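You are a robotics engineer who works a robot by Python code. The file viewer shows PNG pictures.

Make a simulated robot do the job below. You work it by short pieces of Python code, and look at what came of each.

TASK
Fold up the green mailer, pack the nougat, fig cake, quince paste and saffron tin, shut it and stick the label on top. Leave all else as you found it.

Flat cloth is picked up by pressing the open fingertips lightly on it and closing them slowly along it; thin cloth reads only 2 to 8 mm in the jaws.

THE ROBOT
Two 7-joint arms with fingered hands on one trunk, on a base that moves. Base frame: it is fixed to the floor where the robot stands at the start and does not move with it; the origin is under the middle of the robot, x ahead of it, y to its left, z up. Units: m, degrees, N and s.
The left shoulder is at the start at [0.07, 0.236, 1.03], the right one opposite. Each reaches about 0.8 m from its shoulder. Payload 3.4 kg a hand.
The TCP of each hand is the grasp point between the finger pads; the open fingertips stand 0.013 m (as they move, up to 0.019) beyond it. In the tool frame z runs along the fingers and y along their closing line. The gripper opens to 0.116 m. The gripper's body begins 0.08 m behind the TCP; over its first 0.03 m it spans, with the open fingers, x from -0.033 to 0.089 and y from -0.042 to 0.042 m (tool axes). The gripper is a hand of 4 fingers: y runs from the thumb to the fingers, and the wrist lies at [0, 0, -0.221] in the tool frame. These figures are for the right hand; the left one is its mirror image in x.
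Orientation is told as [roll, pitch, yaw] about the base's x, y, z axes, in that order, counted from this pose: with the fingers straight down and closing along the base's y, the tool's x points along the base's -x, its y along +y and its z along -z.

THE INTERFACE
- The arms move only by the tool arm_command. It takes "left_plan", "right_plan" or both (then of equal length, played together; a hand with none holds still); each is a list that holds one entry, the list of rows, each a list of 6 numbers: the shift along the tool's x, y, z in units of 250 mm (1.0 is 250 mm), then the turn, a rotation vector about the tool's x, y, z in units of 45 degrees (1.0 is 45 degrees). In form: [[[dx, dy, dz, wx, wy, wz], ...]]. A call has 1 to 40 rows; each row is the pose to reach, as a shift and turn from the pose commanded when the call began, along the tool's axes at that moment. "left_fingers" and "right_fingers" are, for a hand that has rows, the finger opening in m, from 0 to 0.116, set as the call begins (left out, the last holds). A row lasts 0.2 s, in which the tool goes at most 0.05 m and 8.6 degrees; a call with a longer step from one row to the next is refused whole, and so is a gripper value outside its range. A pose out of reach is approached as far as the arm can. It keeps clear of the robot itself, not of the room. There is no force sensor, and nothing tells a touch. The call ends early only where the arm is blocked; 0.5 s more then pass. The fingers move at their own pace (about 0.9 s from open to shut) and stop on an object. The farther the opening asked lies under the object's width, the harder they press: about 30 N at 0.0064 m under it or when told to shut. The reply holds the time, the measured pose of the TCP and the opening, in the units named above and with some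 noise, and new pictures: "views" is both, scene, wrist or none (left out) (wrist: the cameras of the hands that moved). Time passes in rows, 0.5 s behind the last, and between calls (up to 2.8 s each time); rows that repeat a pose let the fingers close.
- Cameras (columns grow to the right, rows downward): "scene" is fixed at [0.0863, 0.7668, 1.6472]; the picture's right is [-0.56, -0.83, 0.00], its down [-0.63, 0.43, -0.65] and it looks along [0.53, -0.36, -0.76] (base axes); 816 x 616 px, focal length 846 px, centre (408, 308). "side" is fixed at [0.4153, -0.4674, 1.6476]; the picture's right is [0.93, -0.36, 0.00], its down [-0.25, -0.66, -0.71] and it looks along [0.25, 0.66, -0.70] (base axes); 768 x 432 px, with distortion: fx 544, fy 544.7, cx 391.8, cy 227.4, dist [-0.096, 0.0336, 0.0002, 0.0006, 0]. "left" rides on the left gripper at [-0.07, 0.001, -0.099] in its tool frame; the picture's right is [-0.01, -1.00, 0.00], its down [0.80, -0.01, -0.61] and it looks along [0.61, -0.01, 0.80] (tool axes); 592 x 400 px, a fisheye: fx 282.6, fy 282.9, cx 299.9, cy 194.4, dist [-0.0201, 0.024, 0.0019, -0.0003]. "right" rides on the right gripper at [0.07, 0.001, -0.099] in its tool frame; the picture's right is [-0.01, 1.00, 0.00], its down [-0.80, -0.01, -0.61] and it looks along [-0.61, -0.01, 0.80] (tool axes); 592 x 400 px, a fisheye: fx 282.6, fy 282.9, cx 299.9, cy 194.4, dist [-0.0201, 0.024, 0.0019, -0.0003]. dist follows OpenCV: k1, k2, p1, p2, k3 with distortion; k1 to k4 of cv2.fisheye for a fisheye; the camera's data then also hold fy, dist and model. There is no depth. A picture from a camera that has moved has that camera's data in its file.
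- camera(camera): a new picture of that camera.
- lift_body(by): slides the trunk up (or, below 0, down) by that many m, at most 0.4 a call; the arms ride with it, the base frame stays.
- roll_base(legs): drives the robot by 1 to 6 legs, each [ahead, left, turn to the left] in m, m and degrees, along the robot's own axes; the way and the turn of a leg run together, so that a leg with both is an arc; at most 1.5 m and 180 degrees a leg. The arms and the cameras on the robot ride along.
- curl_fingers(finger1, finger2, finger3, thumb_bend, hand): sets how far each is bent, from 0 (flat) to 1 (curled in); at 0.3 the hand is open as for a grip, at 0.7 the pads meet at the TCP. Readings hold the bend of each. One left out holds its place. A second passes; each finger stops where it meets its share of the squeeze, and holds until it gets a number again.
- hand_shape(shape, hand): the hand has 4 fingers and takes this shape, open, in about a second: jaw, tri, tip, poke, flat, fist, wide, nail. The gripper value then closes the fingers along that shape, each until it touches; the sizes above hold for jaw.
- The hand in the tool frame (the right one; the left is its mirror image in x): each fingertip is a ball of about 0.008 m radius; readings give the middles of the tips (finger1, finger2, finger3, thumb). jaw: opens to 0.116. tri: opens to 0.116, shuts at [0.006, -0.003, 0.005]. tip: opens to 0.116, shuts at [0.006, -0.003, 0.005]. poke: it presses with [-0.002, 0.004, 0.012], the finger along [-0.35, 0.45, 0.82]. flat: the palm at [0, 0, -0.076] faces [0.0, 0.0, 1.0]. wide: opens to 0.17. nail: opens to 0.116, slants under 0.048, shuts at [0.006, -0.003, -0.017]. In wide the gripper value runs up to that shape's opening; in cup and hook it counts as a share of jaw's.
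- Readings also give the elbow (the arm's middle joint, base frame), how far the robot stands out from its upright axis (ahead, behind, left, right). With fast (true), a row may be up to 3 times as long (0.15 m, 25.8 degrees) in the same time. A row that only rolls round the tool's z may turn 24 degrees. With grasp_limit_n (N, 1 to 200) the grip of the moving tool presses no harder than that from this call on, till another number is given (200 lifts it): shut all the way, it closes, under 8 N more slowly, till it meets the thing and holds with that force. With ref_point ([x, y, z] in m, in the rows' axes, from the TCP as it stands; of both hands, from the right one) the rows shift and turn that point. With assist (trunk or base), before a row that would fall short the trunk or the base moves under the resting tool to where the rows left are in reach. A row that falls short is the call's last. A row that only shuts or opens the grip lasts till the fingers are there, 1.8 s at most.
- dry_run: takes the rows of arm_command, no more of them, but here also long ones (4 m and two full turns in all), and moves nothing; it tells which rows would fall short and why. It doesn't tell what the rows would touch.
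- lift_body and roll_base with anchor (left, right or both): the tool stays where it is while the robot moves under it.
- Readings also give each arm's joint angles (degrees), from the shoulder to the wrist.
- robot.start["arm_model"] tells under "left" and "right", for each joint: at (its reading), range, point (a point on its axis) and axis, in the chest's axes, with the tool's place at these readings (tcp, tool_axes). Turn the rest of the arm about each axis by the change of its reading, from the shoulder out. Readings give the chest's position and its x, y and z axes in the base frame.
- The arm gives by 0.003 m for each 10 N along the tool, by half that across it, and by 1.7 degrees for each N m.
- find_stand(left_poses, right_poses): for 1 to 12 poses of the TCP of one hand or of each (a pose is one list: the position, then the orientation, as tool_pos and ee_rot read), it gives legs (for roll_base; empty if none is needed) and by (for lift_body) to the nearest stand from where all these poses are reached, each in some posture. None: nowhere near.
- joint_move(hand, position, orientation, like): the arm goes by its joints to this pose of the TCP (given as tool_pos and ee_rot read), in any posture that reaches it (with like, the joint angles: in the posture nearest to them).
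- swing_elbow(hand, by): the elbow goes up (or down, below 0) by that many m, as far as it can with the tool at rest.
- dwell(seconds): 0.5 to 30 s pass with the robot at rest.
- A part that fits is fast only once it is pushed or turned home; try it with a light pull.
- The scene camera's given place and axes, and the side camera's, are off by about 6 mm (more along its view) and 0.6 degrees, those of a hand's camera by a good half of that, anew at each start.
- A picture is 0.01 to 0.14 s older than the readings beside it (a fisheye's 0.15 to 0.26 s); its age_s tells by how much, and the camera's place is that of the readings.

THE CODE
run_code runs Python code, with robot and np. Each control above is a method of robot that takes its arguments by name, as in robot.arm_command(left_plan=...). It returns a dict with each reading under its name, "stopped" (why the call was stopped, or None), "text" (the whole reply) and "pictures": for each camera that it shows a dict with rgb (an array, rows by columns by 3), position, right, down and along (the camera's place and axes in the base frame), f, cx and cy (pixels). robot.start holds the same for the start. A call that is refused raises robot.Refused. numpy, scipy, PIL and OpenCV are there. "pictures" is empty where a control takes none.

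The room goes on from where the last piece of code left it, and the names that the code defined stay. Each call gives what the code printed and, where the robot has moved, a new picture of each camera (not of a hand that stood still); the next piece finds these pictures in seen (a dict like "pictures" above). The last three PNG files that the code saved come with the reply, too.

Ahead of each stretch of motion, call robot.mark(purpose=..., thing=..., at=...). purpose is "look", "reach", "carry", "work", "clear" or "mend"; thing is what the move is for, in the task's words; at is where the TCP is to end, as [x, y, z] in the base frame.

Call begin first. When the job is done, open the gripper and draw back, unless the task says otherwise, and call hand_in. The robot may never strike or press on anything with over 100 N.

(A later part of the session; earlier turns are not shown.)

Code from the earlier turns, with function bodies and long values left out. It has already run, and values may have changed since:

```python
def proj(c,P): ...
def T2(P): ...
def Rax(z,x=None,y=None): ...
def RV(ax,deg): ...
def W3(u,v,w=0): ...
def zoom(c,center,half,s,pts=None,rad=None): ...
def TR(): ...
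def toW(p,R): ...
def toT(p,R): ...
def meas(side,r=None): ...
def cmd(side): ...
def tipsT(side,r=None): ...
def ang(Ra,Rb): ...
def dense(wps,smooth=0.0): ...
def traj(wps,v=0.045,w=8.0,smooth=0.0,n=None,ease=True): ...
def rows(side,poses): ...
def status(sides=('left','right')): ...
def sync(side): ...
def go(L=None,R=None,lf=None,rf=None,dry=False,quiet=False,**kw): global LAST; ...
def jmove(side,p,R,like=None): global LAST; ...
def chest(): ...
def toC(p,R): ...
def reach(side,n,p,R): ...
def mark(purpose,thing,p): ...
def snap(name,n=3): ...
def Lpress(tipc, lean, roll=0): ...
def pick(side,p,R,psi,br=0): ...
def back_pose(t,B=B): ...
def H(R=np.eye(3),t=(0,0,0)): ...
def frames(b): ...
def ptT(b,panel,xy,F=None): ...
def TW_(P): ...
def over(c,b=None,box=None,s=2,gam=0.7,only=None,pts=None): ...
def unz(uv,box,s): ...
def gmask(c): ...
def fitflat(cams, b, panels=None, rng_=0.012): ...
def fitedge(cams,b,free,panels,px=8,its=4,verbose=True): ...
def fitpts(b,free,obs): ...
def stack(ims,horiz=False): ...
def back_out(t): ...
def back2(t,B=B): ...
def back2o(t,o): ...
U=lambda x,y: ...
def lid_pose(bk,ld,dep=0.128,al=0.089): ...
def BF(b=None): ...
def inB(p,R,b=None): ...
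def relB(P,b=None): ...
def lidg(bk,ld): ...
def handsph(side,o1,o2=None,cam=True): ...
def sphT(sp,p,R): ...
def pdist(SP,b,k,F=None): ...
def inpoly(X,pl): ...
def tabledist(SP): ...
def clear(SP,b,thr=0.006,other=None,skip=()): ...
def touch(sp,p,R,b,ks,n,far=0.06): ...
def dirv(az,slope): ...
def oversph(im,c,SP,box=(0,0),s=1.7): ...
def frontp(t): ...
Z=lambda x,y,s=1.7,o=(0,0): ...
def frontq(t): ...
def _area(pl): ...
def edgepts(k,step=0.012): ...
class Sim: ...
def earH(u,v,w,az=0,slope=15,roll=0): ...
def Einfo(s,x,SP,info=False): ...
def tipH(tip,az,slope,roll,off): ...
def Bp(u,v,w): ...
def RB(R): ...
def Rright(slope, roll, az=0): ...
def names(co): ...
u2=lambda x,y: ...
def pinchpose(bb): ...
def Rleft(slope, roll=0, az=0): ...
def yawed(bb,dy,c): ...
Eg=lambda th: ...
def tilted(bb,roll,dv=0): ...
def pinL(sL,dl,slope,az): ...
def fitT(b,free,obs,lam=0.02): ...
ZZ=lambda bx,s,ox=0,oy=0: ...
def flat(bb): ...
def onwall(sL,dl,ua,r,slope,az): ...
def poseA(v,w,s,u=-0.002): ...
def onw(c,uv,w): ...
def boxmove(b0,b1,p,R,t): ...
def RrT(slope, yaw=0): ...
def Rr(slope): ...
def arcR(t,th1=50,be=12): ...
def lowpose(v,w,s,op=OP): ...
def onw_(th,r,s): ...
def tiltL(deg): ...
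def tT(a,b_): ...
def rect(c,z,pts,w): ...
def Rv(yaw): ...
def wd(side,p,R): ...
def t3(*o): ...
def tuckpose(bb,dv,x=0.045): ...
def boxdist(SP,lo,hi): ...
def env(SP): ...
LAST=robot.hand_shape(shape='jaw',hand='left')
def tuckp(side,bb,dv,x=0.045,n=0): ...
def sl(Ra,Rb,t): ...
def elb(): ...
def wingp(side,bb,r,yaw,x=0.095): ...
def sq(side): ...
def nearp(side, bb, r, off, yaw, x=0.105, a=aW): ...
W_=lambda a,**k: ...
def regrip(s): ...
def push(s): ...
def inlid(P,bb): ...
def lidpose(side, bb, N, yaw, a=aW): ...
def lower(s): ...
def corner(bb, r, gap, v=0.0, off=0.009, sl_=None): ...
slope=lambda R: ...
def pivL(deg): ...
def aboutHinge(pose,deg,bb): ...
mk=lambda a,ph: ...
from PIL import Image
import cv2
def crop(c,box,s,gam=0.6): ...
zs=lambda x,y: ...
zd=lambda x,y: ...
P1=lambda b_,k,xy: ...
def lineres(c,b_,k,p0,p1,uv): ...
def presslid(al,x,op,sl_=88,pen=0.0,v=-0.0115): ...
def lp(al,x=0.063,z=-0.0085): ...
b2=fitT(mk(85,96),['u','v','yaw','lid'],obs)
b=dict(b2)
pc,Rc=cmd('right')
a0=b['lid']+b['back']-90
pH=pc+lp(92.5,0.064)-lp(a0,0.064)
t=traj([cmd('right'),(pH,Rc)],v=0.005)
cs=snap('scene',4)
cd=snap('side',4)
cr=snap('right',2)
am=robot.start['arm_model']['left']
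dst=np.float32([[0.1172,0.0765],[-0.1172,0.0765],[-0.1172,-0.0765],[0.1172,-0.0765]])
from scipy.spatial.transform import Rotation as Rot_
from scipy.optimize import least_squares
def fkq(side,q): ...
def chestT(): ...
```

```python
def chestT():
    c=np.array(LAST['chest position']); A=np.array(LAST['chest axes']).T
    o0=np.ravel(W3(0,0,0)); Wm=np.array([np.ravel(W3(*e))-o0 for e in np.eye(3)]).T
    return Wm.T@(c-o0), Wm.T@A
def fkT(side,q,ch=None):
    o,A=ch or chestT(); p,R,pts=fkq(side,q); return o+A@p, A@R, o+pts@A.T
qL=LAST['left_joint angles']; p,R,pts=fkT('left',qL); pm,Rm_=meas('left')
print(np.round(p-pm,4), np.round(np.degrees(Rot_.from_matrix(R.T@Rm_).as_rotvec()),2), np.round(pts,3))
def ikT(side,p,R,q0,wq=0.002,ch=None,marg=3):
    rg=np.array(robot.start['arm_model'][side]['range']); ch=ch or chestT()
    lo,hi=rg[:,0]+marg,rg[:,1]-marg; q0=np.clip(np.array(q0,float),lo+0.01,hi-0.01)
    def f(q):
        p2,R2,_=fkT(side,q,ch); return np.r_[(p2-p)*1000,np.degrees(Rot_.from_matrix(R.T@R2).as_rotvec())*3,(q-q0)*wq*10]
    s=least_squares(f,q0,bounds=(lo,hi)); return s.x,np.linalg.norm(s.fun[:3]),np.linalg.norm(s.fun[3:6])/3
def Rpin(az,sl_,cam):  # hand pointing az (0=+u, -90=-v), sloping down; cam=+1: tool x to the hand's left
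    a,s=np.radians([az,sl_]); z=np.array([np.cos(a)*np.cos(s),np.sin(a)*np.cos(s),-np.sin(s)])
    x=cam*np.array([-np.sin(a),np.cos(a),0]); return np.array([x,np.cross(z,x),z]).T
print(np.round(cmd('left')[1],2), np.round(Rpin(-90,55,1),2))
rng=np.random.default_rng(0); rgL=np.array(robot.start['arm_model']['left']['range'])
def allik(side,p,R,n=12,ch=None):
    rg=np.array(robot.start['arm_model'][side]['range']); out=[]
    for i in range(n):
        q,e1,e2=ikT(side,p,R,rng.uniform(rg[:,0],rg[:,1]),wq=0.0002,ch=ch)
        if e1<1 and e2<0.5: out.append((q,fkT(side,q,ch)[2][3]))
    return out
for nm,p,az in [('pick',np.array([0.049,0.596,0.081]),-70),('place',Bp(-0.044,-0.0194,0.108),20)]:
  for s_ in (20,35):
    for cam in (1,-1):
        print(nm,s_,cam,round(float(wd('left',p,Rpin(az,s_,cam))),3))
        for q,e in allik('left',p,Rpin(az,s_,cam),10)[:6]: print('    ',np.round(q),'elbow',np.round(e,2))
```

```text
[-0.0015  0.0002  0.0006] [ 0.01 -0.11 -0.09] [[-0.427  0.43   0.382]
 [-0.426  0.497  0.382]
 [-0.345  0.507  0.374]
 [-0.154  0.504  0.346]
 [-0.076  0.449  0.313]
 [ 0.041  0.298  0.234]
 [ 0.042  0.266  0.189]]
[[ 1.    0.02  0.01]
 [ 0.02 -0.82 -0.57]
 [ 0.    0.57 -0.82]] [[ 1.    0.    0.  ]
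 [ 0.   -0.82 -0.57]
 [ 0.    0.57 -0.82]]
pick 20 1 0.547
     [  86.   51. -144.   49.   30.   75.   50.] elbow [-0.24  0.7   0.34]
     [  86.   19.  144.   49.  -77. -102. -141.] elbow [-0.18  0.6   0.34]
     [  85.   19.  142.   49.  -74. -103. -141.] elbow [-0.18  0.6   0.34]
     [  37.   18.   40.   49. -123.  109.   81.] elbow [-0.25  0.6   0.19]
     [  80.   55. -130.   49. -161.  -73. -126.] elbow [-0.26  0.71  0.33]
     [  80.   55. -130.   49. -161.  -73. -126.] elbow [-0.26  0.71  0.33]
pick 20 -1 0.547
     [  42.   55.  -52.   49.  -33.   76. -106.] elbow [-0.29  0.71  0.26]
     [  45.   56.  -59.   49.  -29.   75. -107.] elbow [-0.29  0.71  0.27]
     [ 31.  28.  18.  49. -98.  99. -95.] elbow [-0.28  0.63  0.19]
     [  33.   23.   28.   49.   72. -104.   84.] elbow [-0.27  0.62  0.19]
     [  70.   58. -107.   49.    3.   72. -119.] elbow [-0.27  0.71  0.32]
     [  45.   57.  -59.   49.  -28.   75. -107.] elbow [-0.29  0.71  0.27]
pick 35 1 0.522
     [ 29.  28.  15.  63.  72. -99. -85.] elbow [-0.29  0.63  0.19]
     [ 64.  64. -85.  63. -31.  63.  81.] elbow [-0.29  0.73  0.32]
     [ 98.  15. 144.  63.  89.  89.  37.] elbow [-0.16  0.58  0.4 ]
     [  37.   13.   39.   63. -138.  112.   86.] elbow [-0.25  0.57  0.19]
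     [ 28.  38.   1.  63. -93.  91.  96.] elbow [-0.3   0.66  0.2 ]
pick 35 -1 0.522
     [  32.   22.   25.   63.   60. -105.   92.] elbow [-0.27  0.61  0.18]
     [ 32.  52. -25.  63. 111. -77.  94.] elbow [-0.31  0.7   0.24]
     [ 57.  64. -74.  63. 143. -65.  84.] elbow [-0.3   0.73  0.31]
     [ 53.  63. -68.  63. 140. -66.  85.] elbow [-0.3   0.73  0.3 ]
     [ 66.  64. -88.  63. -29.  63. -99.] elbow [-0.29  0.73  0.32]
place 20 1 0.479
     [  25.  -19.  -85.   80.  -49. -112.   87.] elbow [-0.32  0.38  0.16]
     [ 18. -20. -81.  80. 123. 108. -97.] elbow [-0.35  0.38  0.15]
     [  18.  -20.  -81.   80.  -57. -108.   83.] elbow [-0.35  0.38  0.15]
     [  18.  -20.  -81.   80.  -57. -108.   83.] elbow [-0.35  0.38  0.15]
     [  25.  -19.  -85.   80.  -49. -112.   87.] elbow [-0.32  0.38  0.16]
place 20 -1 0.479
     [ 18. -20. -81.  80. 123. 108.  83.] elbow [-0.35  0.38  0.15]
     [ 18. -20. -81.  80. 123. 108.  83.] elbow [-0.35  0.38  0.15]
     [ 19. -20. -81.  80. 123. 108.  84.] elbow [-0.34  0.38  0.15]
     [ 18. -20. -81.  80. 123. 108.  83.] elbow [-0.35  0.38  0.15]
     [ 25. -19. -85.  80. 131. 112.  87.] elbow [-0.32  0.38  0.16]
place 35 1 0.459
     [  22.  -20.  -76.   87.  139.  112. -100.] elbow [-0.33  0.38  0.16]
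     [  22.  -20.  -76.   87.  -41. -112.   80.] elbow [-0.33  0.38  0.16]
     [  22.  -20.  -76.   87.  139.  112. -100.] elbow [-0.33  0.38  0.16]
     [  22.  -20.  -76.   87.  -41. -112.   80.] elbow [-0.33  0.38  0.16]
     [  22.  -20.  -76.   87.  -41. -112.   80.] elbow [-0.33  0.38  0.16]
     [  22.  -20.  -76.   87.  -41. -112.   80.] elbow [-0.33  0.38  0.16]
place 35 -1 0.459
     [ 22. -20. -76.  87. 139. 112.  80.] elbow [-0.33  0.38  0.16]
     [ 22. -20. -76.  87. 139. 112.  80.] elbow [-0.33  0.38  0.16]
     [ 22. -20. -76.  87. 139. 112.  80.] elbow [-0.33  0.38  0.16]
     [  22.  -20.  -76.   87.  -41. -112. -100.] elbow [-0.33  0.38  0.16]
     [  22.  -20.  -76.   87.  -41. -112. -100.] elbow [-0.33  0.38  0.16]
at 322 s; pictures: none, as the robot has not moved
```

```python
Image.fromarray(crop(cd,(280,120,360,200),11,1.0)).save('a.png')
zl=lambda x,y:np.array([200+(x+0.5)/5-0.5,315+(y+0.5)/5-0.5])
import inspect
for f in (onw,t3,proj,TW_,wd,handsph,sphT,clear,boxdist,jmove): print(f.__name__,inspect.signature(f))
for w_ in (0.079,0.081,0.083):
    q=np.array([np.ravel(onw(cs,zl(*uv),w_)) for uv in [(383,183),(620,346),(275,686),(37,503)]]); print(w_,np.round(q,4).tolist())
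print([np.round(np.ravel(onw(cs,zl(*uv),0.080)),4).tolist() for uv in [(80,410),(103,388),(412,615),(392,637),(452,625),(85,365),(400,86),(757,318)]])
print([np.round(np.ravel(onw(cs,zl(*uv),0.004)),4).tolist() for uv in [(483,790),(778,488)]])
sp=handsph('left',0.03); print(type(sp),np.shape(sp)); print(np.round(sp,3))
```

```text
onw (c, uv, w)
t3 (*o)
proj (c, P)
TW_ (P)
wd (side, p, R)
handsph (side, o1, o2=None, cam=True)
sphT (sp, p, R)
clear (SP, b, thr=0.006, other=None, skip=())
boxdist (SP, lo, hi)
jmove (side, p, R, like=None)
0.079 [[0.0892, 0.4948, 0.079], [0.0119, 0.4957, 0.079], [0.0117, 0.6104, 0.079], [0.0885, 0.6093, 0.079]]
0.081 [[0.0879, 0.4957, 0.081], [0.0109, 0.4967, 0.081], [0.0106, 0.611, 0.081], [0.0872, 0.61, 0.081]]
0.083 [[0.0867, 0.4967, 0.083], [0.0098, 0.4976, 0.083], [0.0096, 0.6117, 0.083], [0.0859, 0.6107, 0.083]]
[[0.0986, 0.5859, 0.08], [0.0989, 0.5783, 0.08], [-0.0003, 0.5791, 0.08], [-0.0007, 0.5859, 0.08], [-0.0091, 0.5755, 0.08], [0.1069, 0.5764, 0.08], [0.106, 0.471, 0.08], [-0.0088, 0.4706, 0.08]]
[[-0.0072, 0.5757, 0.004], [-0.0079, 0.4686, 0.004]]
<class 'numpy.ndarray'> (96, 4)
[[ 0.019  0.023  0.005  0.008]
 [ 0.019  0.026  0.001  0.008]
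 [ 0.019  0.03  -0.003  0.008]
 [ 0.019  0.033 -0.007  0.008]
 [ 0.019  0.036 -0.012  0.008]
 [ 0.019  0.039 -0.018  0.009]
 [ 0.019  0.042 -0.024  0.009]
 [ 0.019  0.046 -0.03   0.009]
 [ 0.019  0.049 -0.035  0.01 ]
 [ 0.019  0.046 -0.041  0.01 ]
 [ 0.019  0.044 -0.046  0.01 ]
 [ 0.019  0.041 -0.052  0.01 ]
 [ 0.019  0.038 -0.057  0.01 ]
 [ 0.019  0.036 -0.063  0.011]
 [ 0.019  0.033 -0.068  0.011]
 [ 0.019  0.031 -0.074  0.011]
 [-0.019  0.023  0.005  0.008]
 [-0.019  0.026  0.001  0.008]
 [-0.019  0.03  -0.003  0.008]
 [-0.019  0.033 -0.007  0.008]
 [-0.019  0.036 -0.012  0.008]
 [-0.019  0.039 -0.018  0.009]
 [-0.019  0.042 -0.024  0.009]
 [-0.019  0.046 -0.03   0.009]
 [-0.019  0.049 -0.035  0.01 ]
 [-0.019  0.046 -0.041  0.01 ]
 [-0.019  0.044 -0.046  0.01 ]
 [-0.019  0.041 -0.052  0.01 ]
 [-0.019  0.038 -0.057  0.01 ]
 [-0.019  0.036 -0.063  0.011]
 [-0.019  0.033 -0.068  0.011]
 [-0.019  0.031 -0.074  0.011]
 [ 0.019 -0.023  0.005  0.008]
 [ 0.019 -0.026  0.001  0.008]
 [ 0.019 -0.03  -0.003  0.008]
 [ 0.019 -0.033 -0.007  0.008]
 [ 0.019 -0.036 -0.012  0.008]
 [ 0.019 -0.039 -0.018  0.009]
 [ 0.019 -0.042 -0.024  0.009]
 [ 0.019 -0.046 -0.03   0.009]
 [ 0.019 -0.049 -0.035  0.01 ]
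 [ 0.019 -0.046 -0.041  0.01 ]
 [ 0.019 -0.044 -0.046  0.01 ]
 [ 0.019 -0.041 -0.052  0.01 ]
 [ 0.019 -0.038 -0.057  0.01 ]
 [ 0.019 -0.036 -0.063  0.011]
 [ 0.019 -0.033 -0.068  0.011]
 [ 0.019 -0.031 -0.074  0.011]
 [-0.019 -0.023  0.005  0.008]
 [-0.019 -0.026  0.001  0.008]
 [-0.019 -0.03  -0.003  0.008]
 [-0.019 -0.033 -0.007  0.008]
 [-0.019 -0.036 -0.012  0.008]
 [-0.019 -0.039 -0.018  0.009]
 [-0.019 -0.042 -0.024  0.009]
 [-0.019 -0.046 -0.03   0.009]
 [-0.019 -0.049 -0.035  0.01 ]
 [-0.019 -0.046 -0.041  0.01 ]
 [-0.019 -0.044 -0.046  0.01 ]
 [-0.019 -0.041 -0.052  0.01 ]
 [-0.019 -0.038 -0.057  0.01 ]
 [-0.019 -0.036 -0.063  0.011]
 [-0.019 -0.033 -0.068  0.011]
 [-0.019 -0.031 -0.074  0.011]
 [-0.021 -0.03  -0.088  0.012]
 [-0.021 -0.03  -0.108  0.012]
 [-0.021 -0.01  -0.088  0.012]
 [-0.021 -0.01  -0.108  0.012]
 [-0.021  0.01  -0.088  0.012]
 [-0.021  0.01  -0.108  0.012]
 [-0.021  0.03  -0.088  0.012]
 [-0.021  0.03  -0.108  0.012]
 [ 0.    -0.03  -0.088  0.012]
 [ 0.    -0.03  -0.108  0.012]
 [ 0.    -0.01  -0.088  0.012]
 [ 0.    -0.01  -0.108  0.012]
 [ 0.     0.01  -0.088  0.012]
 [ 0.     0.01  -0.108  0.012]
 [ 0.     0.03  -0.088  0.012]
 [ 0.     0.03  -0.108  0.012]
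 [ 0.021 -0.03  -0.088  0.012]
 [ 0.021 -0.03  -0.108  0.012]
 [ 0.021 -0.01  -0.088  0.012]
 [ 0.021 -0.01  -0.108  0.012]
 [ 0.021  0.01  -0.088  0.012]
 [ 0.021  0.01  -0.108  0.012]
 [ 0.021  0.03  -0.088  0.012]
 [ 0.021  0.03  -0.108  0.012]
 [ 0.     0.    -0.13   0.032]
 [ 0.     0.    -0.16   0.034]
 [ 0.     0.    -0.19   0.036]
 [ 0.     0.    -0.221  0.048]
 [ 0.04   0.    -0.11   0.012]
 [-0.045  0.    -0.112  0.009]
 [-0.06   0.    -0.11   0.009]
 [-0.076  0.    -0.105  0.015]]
at 322 s; pictures: a.png
```

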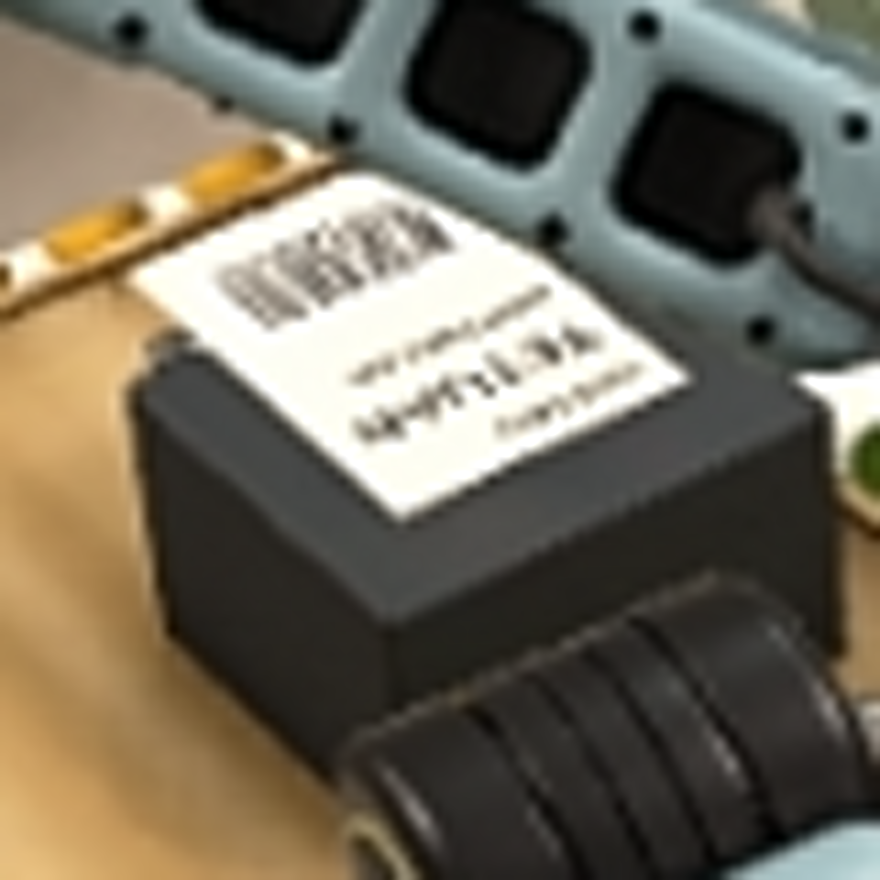

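```python
zq=lambda x,y:np.array([280+(x+0.5)/11-0.5,120+(y+0.5)/11-0.5])
for a_,b_ in [((383,183),(690,380)),((620,346),(400,519)),((275,686),(127,275)),((412,615),(175,335)),((392,637),(150,348)),((757,318),(395,625)),((452,625),(135,398))]:
    try: print(np.round(np.ravel(t3((cs,zl(*a_)),(cd,zq(*b_)))[0] if isinstance(t3((cs,zl(*a_)),(cd,zq(*b_))),tuple) else t3((cs,zl(*a_)),(cd,zq(*b_)))),4))
    except Exception as e: print(e)
def pickpose(az,s_,cam=1,u=0.049,v=0.5995,w=0.081):
    R=Rpin(az,s_,cam); return np.array([u,v,w])-0.005*R[:,2],R
for az,s_ in [(-75,20),(-80,20),(-80,28),(-85,25),(-90,25)]:
    p,R=pickpose(az,s_)
    wps=[cmd('left'),(np.array([0.06,0.2,0.19]),Rpin(-88,50,1)),(np.array([0.045,0.5,0.2]),Rpin(az,35,1)),(p+np.array([-0.005,0.035,0.03]),R),(p,R)]
    t=traj(wps)
    r=robot.dry_run(left_plan=[rows('left',t)])
    q,e1,e2=ikT('left',p,R,[70,55,-110,40,0,70,60])
    print(az,s_,round(float(wd('left',p,R)),3),len(t),r['text'][:260].replace('\n',' | '),np.round(q),round(e1,1))
```

```text
[0.0878 0.4958 0.0812]
[0.0111 0.4964 0.0805]
[0.0116 0.6107 0.0801]
[0.0025 0.5793 0.0828]
[0.0012 0.5852 0.0786]
[-0.008   0.4696  0.0781]
[-0.0082  0.5745  0.0769]
-75 20 0.566 16 every row is in reach | left fingertips at the last pose, as now bent (base frame): [[0.603, 0.639, 0.852], [0.635, 0.659, 0.852], [0.626, 0.672, 0.811], [0.595, 0.651, 0.811]] [  69.   51. -108.   36.    3.   83.   60.] 0.0
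-80 20 0.581 16 left hand would fall short: row 15 (row 15: the arm is stretched; short by 0.005 m and 0.0 degrees; the last pose is in reach with the trunk moved by -0.05 m; with assist the robot looks for a place from which the rows are in reach) | left fingertips at the last [  65.   39. -108.   12.    3.   98.   59.] 1.1
-80 28 0.566 16 every row is in reach | left fingertips at the last pose, as now bent (base frame): [[0.603, 0.637, 0.851], [0.637, 0.654, 0.851], [0.627, 0.673, 0.812], [0.594, 0.655, 0.812]] [  74.   50. -112.   35.   -5.   84.   62.] 0.0
-85 25 0.587 16 left hand would fall short: row 15, 16 (row 15: the arm is stretched; short by 0.016 m and 1.0 degrees; the last pose is in reach with the trunk moved by -0.05 m; with assist the robot looks for a place from which the rows are in reach) | left fingertips at the  [  68.   38. -111.   12.   -2.   99.   58.] 3.1
-90 25 0.601 16 left hand would fall short: row 14, 15, 16 (row 14: the arm is stretched; short by 0.015 m and 1.0 degrees; the last pose is in reach with the trunk moved by -0.1 m; with assist the robot looks for a place from which the rows are in reach) | left fingertips at t [  69.   37. -112.   11.   -3.  100.   57.] 8.9
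at 322 s; pictures: scene, side
```

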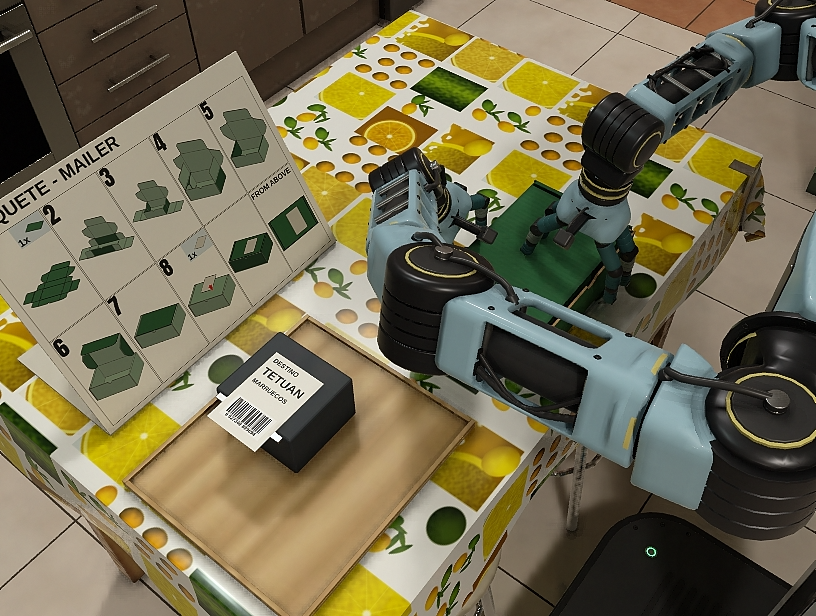

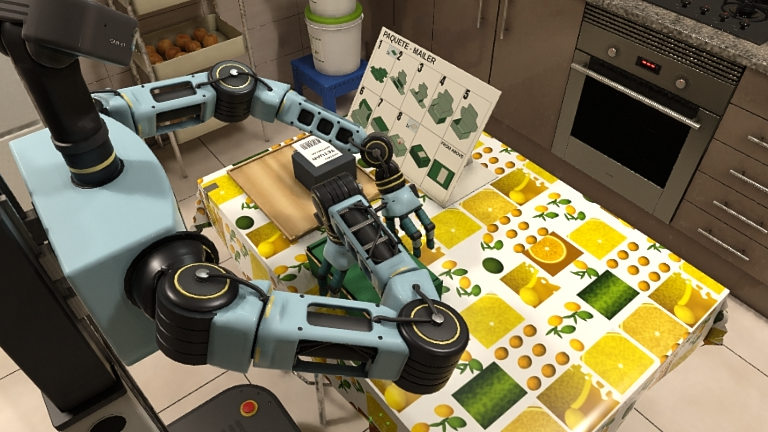

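```python
print(LAST['robot x, y, heading'], LAST['trunk travel left (down, up)'])
rx,ry,rh=LAST['robot x, y, heading']; baseT=np.ravel(T2(np.array([rx,ry,0])))[:2]; print(np.round(baseT,3), rh-17.93)
o_,A_=chestT()
def chest_at(du,dv,dth,dz=0):
    Rz=Rot_.from_euler('z',dth,degrees=True).as_matrix(); c0=np.r_[baseT,0]
    return c0+np.array([du,dv,dz])+Rz@(o_-c0), Rz@A_
RP=Rpin(12,25,1); pP=Bp(-0.037,-0.0194,0.127)-0.005*RP[:,2]
rg=np.array(robot.start['arm_model']['left']['range']); rgR=np.array(robot.start['arm_model']['right']['range']); print(rgR.tolist())
def tack(tilt,lean=0,u=0.042):
    R=RV([0,1,0],-lean)@RV([1,0,0],tilt)@Rax([0,0,-1],x=[0,1,0]); 
    return Bp(u,-0.0194,0.092)-R@np.array([-0.019*(tilt>3),0,0.005]),R
print(np.round(tack(25)[1],2),np.round(tack(25,10)[1],2))
for st in [(-0.05,-0.15,0),(-0.1,-0.15,0),(-0.05,-0.25,0),(-0.05,-0.25,15),(-0.05,-0.3,25),(-0.08,-0.2,10),(-0.12,-0.1,0),(-0.1,-0.25,20),(-0.03,-0.32,30)]:
    ch=chest_at(*st); res=[]
    for seed in ([50,0,-70,110,-50,-80,60],[30,0,-20,110,-90,-60,90],[70,10,-100,110,-30,-90,60]):
        q,e1,e2=ikT('left',pP,RP,seed,ch=ch,marg=8); res.append((np.round(q).astype(int).tolist(),round(e1,1),round(e2,1),np.round(fkT('left',q,ch)[2][3],2).tolist()))
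    q,e1,e2=ikT('right',*tack(25),LAST['right_joint angles'],ch=ch)
    print(st,'\n   ',*res,sep='\n   '); print('   R',np.round(q),round(e1,1))
print(robot.find_stand(left_poses=[list(np.ravel(W3(*pP)))+list(Rot_.from_matrix(RV([0,0,1],17.93)@RP@np.diag([-1,1,-1])).as_euler('xyz',degrees=True))]))
```

```text
[0.1994, 0.1658, 17.6] [-0.638, 0.302]
[-0.497  0.263] -0.3299999999999983
[[-66.0, 170.0], [-23.0, 147.0], [-147.0, 147.0], [2.0, 144.0], [-164.0, 164.0], [-115.0, 115.0], [-172.0, 172.0]]
[[ 0.    1.    0.  ]
 [ 0.91  0.    0.42]
 [ 0.42  0.   -0.91]] [[-0.07  0.98  0.16]
 [ 0.91  0.    0.42]
 [ 0.42  0.17 -0.89]]
(-0.05, -0.15, 0)
   
   
   ([20, 14, -69, 121, -42, -100, 69], np.float64(0.0), np.float64(0.0), [-0.38, 0.39, 0.13])
   ([-6, -1, -52, 121, -60, -79, 53], np.float64(0.0), np.float64(0.0), [-0.49, 0.32, 0.11])
   ([32, 17, -78, 121, -32, -107, 79], np.float64(0.0), np.float64(0.0), [-0.33, 0.4, 0.16])
   R [ 69.  14. -73.  73.  81. -74.  54.] 0.0
(-0.1, -0.15, 0)
   
   
   ([23, 12, -64, 114, -37, -94, 68], np.float64(0.0), np.float64(0.0), [-0.41, 0.38, 0.14])
   ([1, -4, -46, 114, -55, -76, 51], np.float64(0.0), np.float64(0.0), [-0.5, 0.31, 0.11])
   ([46, 19, -83, 114, -18, -104, 87], np.float64(0.0), np.float64(0.0), [-0.33, 0.41, 0.2])
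   R [ 72.   5. -71.  53.  83. -75.  42.] 0.0
(-0.05, -0.25, 0)
   
   
   ([16, 37, -63, 136, -33, -95, 74], np.float64(0.0), np.float64(0.0), [-0.4, 0.39, 0.16])
   ([-10, 18, -42, 136, -46, -77, 54], np.float64(0.0), np.float64(0.0), [-0.5, 0.32, 0.12])
   ([47, 42, -90, 136, -18, -104, 94], np.float64(0.0), np.float64(0.0), [-0.31, 0.41, 0.23])
   R [ 72.  -7. -74.  52.  79. -72.  53.] 0.0
(-0.05, -0.25, 15)
   
   
   ([24, 23, -69, 125, -30, -87, 67], np.float64(0.0), np.float64(0.0), [-0.45, 0.36, 0.15])
   ([2, 11, -52, 125, -41, -74, 49], np.float64(0.0), np.float64(0.0), [-0.52, 0.29, 0.11])
   ([49, 27, -89, 125, -16, -95, 86], np.float64(0.0), np.float64(0.0), [-0.38, 0.4, 0.21])
   R [ 68.  21. -73.  79.  78. -71.  68.] 0.0
(-0.05, -0.3, 25)
   
   
   ([29, 23, -69, 122, -22, -77, 64], np.float64(0.0), np.float64(0.0), [-0.49, 0.34, 0.16])
   ([10, 14, -54, 122, -29, -69, 47], np.float64(0.0), np.float64(0.0), [-0.54, 0.27, 0.12])
   ([53, 27, -90, 122, -12, -83, 84], np.float64(0.0), np.float64(0.0), [-0.44, 0.38, 0.23])
   R [ 68.  28. -73.  84.  76. -70.  76.] 0.0
(-0.08, -0.2, 10)
   
   
   ([24, 15, -67, 117, -33, -89, 67], np.float64(0.0), np.float64(0.0), [-0.44, 0.37, 0.14])
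   ([2, 1, -51, 117, -47, -74, 49], np.float64(0.0), np.float64(0.0), [-0.52, 0.3, 0.11])
   ([47, 20, -86, 117, -17, -98, 86], np.float64(0.0), np.float64(0.0), [-0.36, 0.4, 0.2])
   R [ 69.  18. -72.  71.  81. -73.  57.] 0.0
(-0.12, -0.1, 0)
   
   
   ([27, 2, -64, 102, -38, -93, 69], np.float64(0.0), np.float64(0.0), [-0.41, 0.38, 0.14])
   ([4, -14, -46, 102, -59, -74, 53], np.float64(0.0), np.float64(0.0), [-0.51, 0.31, 0.12])
   ([47, 8, -82, 102, -18, -102, 86], np.float64(0.0), np.float64(0.0), [-0.34, 0.41, 0.2])
   R [ 72.   9. -69.  51.  85. -77.  35.] 0.0
(-0.1, -0.25, 20)
   
   
   ([30, 13, -67, 111, -25, -79, 64], np.float64(0.0), np.float64(0.0), [-0.49, 0.34, 0.15])
   ([11, 2, -52, 111, -35, -69, 46], np.float64(0.0), np.float64(0.0), [-0.54, 0.27, 0.12])
   ([52, 18, -86, 111, -12, -85, 83], np.float64(0.0), np.float64(0.0), [-0.43, 0.38, 0.22])
   R [ 69.  25. -71.  72.  81. -71.  61.] 0.0
(-0.03, -0.32, 30)
   
   
   ([30, 25, -71, 123, -20, -74, 63], np.float64(0.0), np.float64(0.0), [-0.51, 0.33, 0.16])
   ([12, 17, -57, 123, -25, -68, 47], np.float64(0.0), np.float64(0.0), [-0.55, 0.26, 0.12])
   ([54, 28, -92, 123, -11, -79, 83], np.float64(0.0), np.float64(0.0), [-0.46, 0.37, 0.23])
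   R [ 67.  34. -73.  91.  74. -69.  83.] 0.0
{'stopped': None, 'text': 'legs: [[0.0, -0.075, 0.0]]\nby: 0.0', 'legs': [[0.0, -0.075, 0.0]], 'by': 0.0, 'pictures': {}}
at 322 s; pictures: scene, side
```

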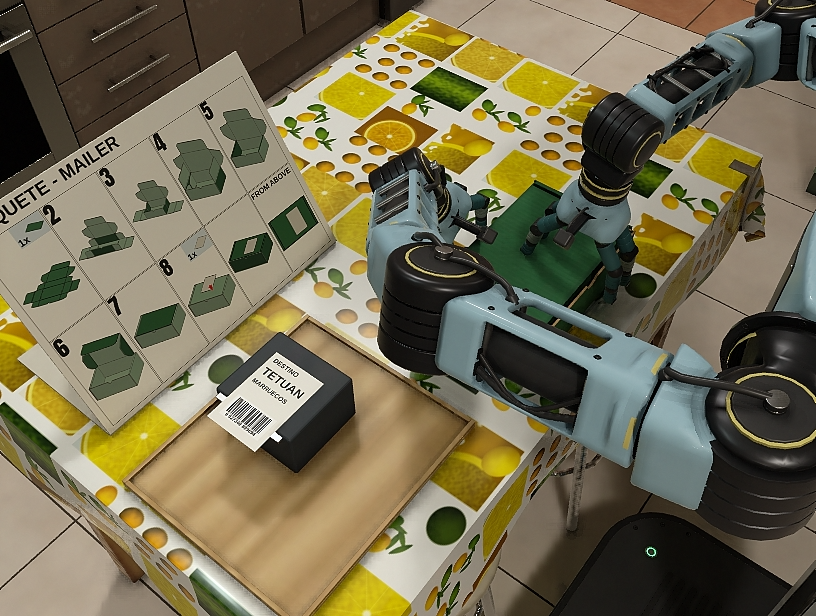

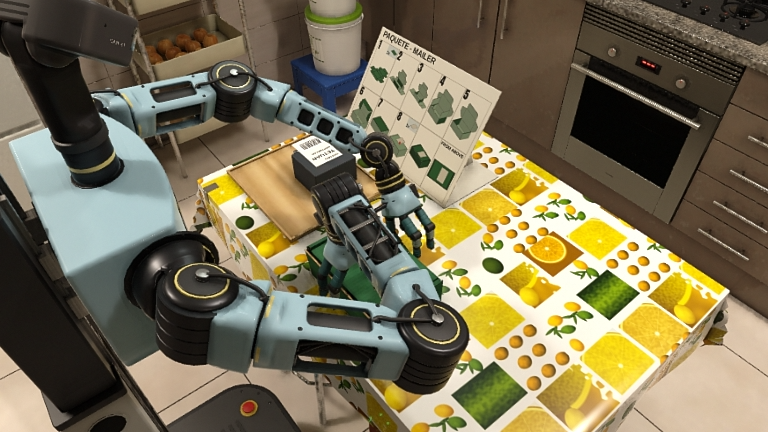

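```python
pK,RK=pickpose(-78,25)
Rpre=Rpin(-76,28,1); ppre=pK+np.array([-0.006,0.026,0.012])
wL=[cmd('left'),(np.array([0.055,0.215,0.125]),Rpin(-87,50,1)),(np.array([0.05,0.44,0.165]),Rpin(-80,40,1)),(np.array([0.04,0.615,0.150]),Rpin(-74,33,1)),(ppre+np.array([-0.001,0.003,0.02]),Rpin(-75,30,1)),(ppre,Rpre)]
tL=traj(wL,v=0.04,smooth=0.03); print(len(tL))
pc,Rc=cmd('right')
Rw=RV([0,0,1],-12)@tack(18)[1]
wR=[(pc,Rc),(pc+np.array([0,0,0.05]),Rc),(np.array([-0.07,0.07,0.19]),Rw)]
tR=traj(wR,smooth=0.02,n=8); tR=tR+[tR[-1]]*(len(tL)-len(tR))
bc=mk(91.5,92)
spL=handsph('left',0.05); spR=handsph('right',0.108)
for (p,R),(p2,R2) in zip(tL,tR):
    SP=sphT(spL,p,R); SR=sphT(spR,p2,R2)
    dd=(np.linalg.norm(SP[:,None,:3]-SR[None,:,:3],axis=2)-SP[:,None,3]-SR[None,:,3]).min()
    print(np.round(p,3),env(SP),'box',round(boxdist(SP,(b['u']-0.087,b['v']-0.118,0),(b['u']+0.078,b['v']+0.118,0.087))*1000),'low',round((SP[:,2]-SP[:,3]).min()*1000),'LR',round(dd*1000),np.round(p2,3))
print(robot.dry_run(left_plan=[rows('left',tL)],right_plan=[rows('right',tR)])['text'][:400])
```

```text
15
[0.048 0.179 0.068] {'disp': 183, 'lab': 260} box 9 low 36 LR 50 [-0.124  0.156  0.099]
[0.052 0.201 0.099] {'disp': 185, 'lab': 252} box 13 low 66 LR 75 [-0.123  0.154  0.122]
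[0.054 0.23  0.123] {'disp': 166, 'lab': 239} box 20 low 89 LR 83 [-0.117  0.143  0.142]
[0.054 0.266 0.134] {'disp': 133, 'lab': 218} box 25 low 100 LR 108 [-0.106  0.127  0.155]
[0.053 0.304 0.141] {'disp': 100, 'lab': 192} box 45 low 106 LR 150 [-0.096  0.111  0.165]
[0.052 0.341 0.147] {'disp': 71, 'lab': 160} box 76 low 112 LR 199 [-0.086  0.095  0.175]
[0.051 0.378 0.154] {'disp': 52, 'lab': 127} box 105 low 118 LR 252 [-0.075  0.078  0.185]
[0.05  0.416 0.16 ] {'disp': 47, 'lab': 96} box 135 low 124 LR 297 [-0.07  0.07  0.19]
[0.049 0.454 0.162] {'disp': 45, 'lab': 69} box 166 low 126 LR 330 [-0.07  0.07  0.19]
[0.047 0.492 0.16 ] {'disp': 42, 'lab': 49} box 198 low 123 LR 366 [-0.07  0.07  0.19]
[0.045 0.529 0.157] {'disp': 39, 'lab': 38} box 230 low 120 LR 402 [-0.07  0.07  0.19]
[0.043 0.567 0.154] {'disp': 35, 'lab': 33} box 264 low 115 LR 438 [-0.07  0.07  0.19]
[0.041 0.603 0.143] {'disp': 39, 'lab': 23} box 297 low 104 LR 475 [-0.07  0.07  0.19]
[0.041 0.626 0.114] {'disp': 47, 'lab': 13} box 314 low 73 LR 506 [-0.07  0.07  0.19]
[0.042 0.63  0.095] {'disp': 42, 'lab': 21} box 316 low 53 LR 516 [-0.07  0.07  0.19]
every row is in reach
left fingertips at the last pose, as now bent (base frame): [[0.59, 0.66, 0.863], [0.623, 0.679, 0.863], [0.612, 0.697, 0.824], [0.58, 0.676, 0.824]]
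right fingertips at the last pose, as now bent (base frame): [[0.724, 0.139, 0.942], [0.727, 0.103, 0.93], [0.605, 0.09, 0.93], [0.601, 0.126, 0.941]]
at 322 s; pictures: scene, side
```

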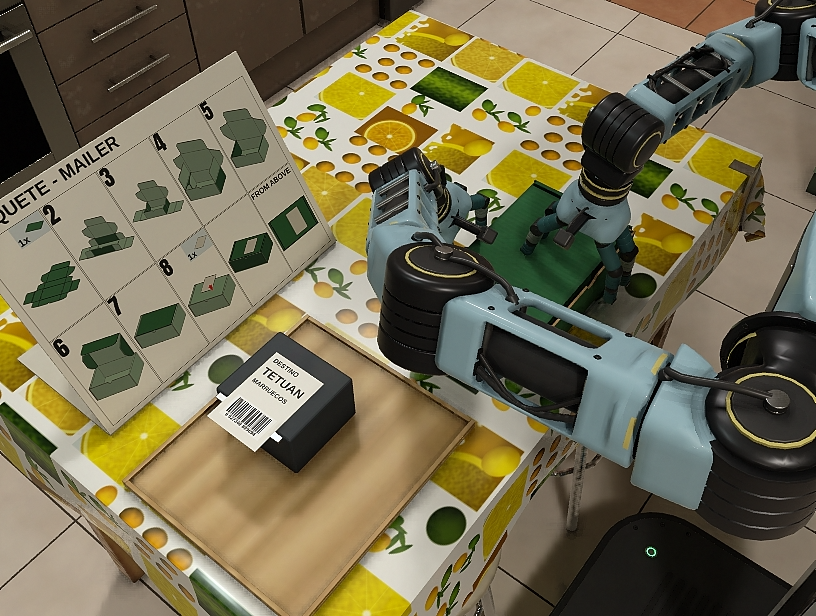

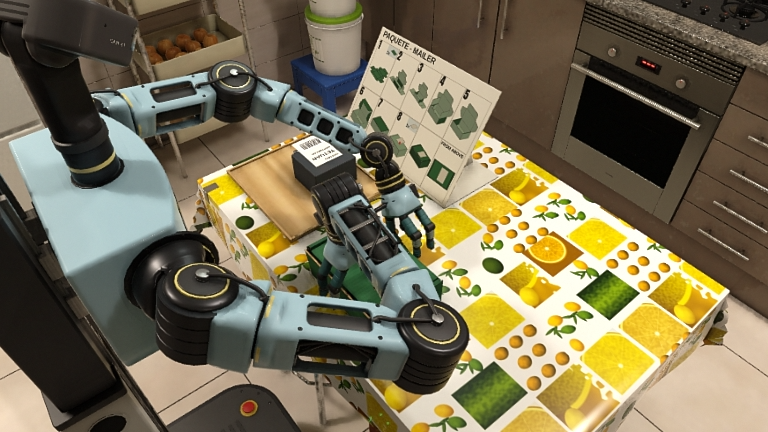

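```python
mark('reach','label',pK)
go(L=tL,R=tR,lf=0.05,quiet=True); status()
cs=snap('scene',4); cd=snap('side',4); cl=snap('left',3); cr=snap('right',2)
Image.fromarray(crop(cs,(450,160,650,380),4)).save('a.png')
Image.fromarray(crop(cd,(290,190,450,330),6)).save('b.png')
Image.fromarray(crop(cl,(100,0,500,330),2.5,0.9)).save('c.png')
```

```text
L at [0.04   0.6318 0.0936] err mm [-2.1  1.8 -1.5] deg [-0.2  0.1 -0. ] w 0.0497 q [70, 58, -97, 42, -16, 81, 67]
R at [-0.071   0.0704  0.1897] err mm [-1.   0.4 -0.3] deg [-0.  -0.2  0.1] w 0.1077 q [71, 65, -66, 119, 94, -84, 64]
at 326 s; pictures: scene, right, left, side, a.png, b.png, c.png
```

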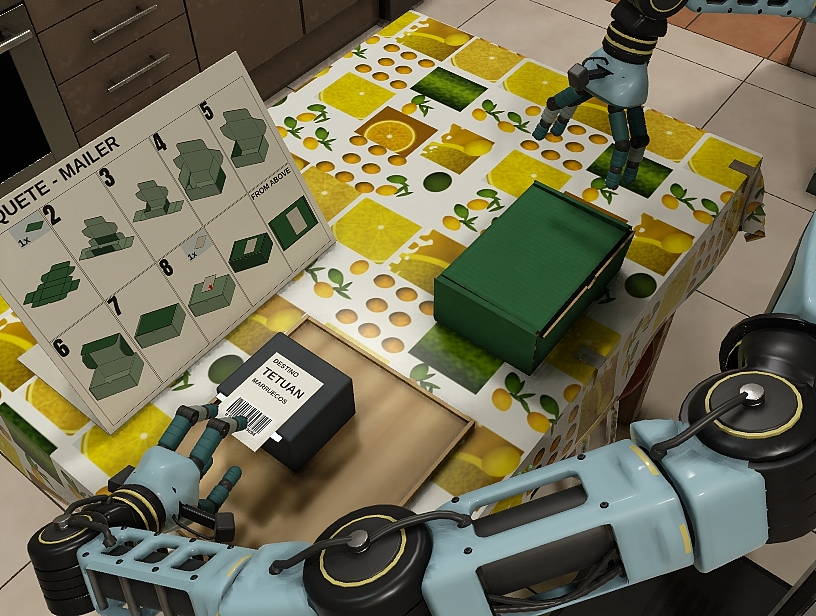

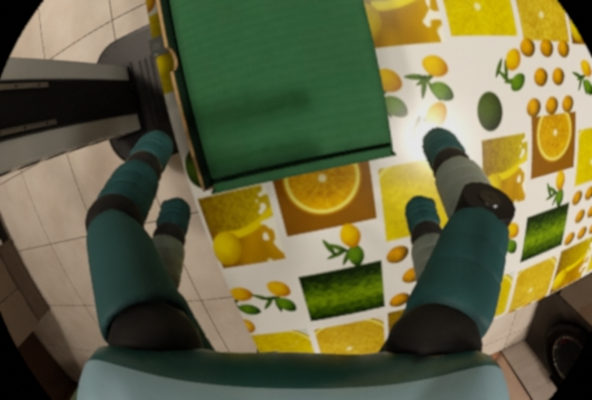

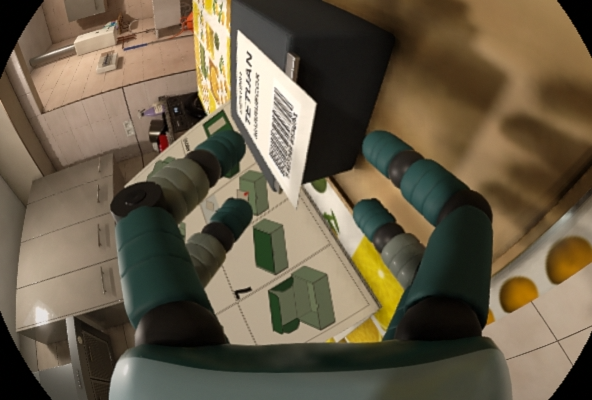

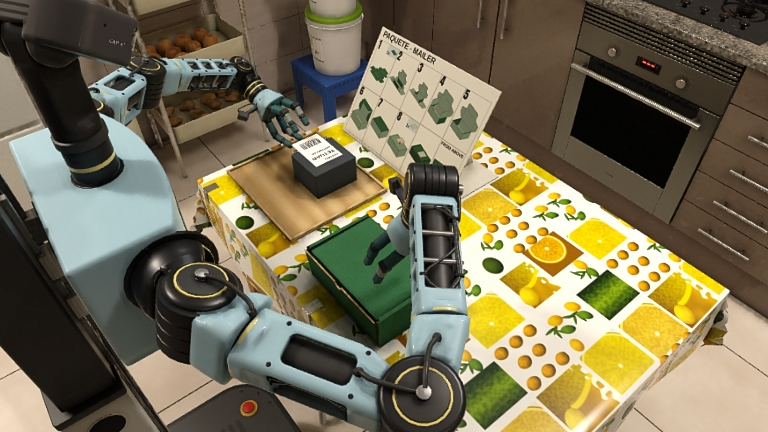

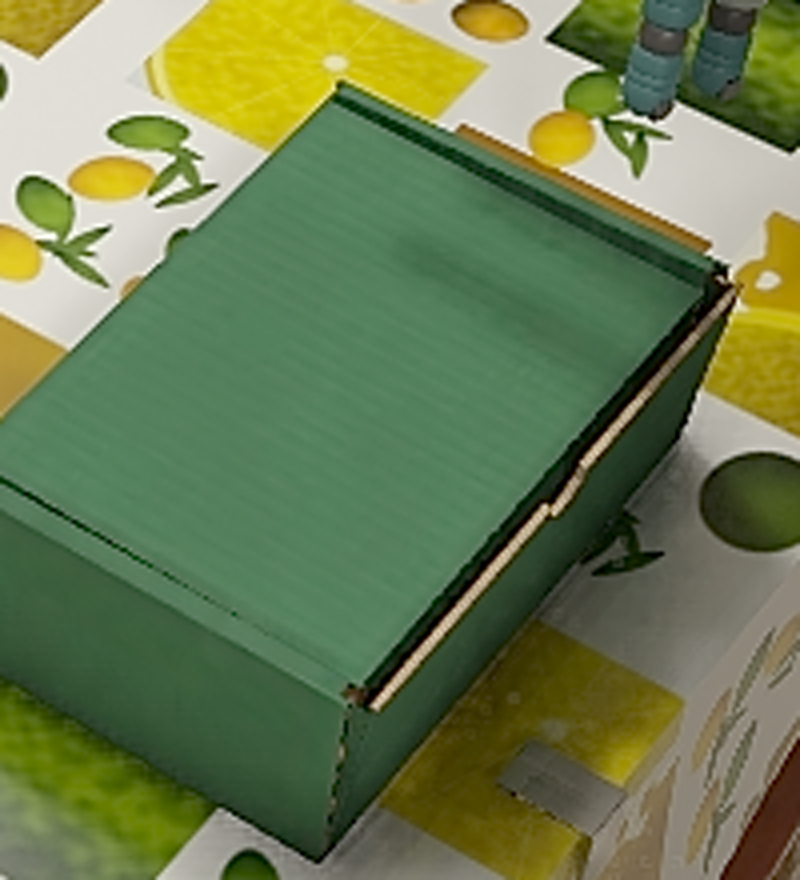

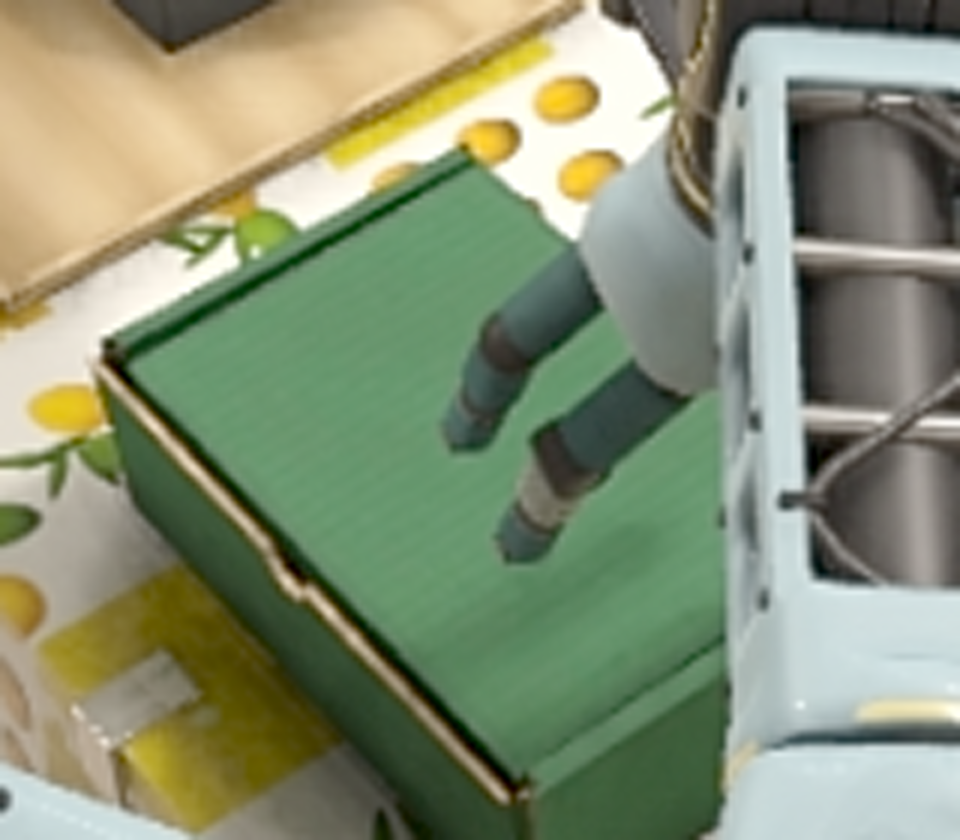

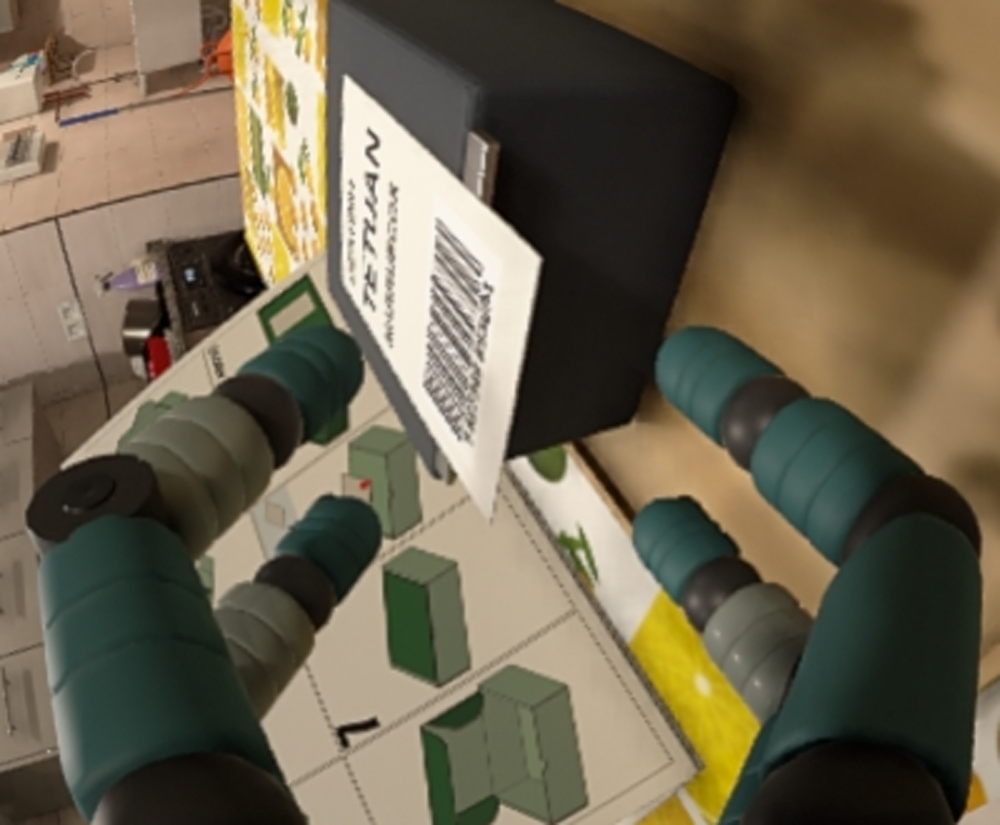

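```python
zc=lambda x,y:np.array([100+(x+0.5)/2.5-0.5,(y+0.5)/2.5-0.5])
for P_,uv in [((0.0111,0.4964,0.0805),(343,74)),((0.0112,0.6108,0.0805),(541,259)),((0.0875,0.610,0.0805),(491,520))]:
    print(np.round(proj(cl,TW_(np.array([P_])))[0]-zc(*uv),1))
for a_,c_ in [((620,346),(343,74)),((275,686),(541,259)),((37,503),(491,520)),((412,615),(470,130)),((392,637),(492,140))]:
    r=t3((cs,zl(*a_)),(cl,zc(*c_))); print(np.round(np.ravel(r[0] if isinstance(r,tuple) else r),4))
Image.fromarray(crop(cl,(250,20,350,220),5,0.8)).save('a.png')
za=lambda x,y:np.array([450+(x+0.5)/4-0.5,160+(y+0.5)/4-0.5]); zb=lambda x,y:np.array([290+(x+0.5)/6-0.5,190+(y+0.5)/6-0.5])
obs=[(cs,'lid',(0,-0.107),za(335,103)),(cs,'lid',(0.1505,-0.107),za(706,294)),(cd,'lid',(0.1505,0.107),zb(128,366)),(cd,'lid',(0,0.107),zb(475,162)),(cs,'front',(-0.084,0.1172),za(376,708)),(cs,'front',(-0.084,-0.1172),za(738,290)),(cd,'front',(-0.084,0.1172),zb(96,362)),(cd,'front',(-0.084,-0.1172),zb(508,799)),(cs,'front',(0,0.1172),za(322,860))]
b3=fitT(mk(91.5,92),['u','v','yaw','lid','front'],obs); print('alpha',b3['lid']+b3['back']-90)
Image.fromarray(over(cs,b3,(420,160,650,380),4)).save('b.png')
print(np.round(tipsT('left'),4))
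```

```text
[1.8 3.4]
[0.1 6.6]
[-0.1  5.5]
[0.0089 0.4974 0.0826]
[0.0092 0.6108 0.0813]
[0.0875 0.6081 0.079 ]
[-0.0027  0.5796  0.0817]
[-0.0026  0.5859  0.0801]
{'u': -0.0713, 'v': 0.1686, 'yaw': -0.1, 'lid': 88.6, 'front': 84.2} res [-0.9  0.1  0.5 -0.1 -1.   0.7  0.1  0.7 -1.3  0.9  1.2 -3.  -1.5 -1.1  0.8  1.  -0.6 -0.2]
alpha 91.43060061598732
[[0.0253 0.6083 0.1206]
 [0.0636 0.6166 0.1204]
 [0.055  0.6476 0.0623]
 [0.019  0.6376 0.0626]]
at 326 s; pictures: a.png, b.png
```

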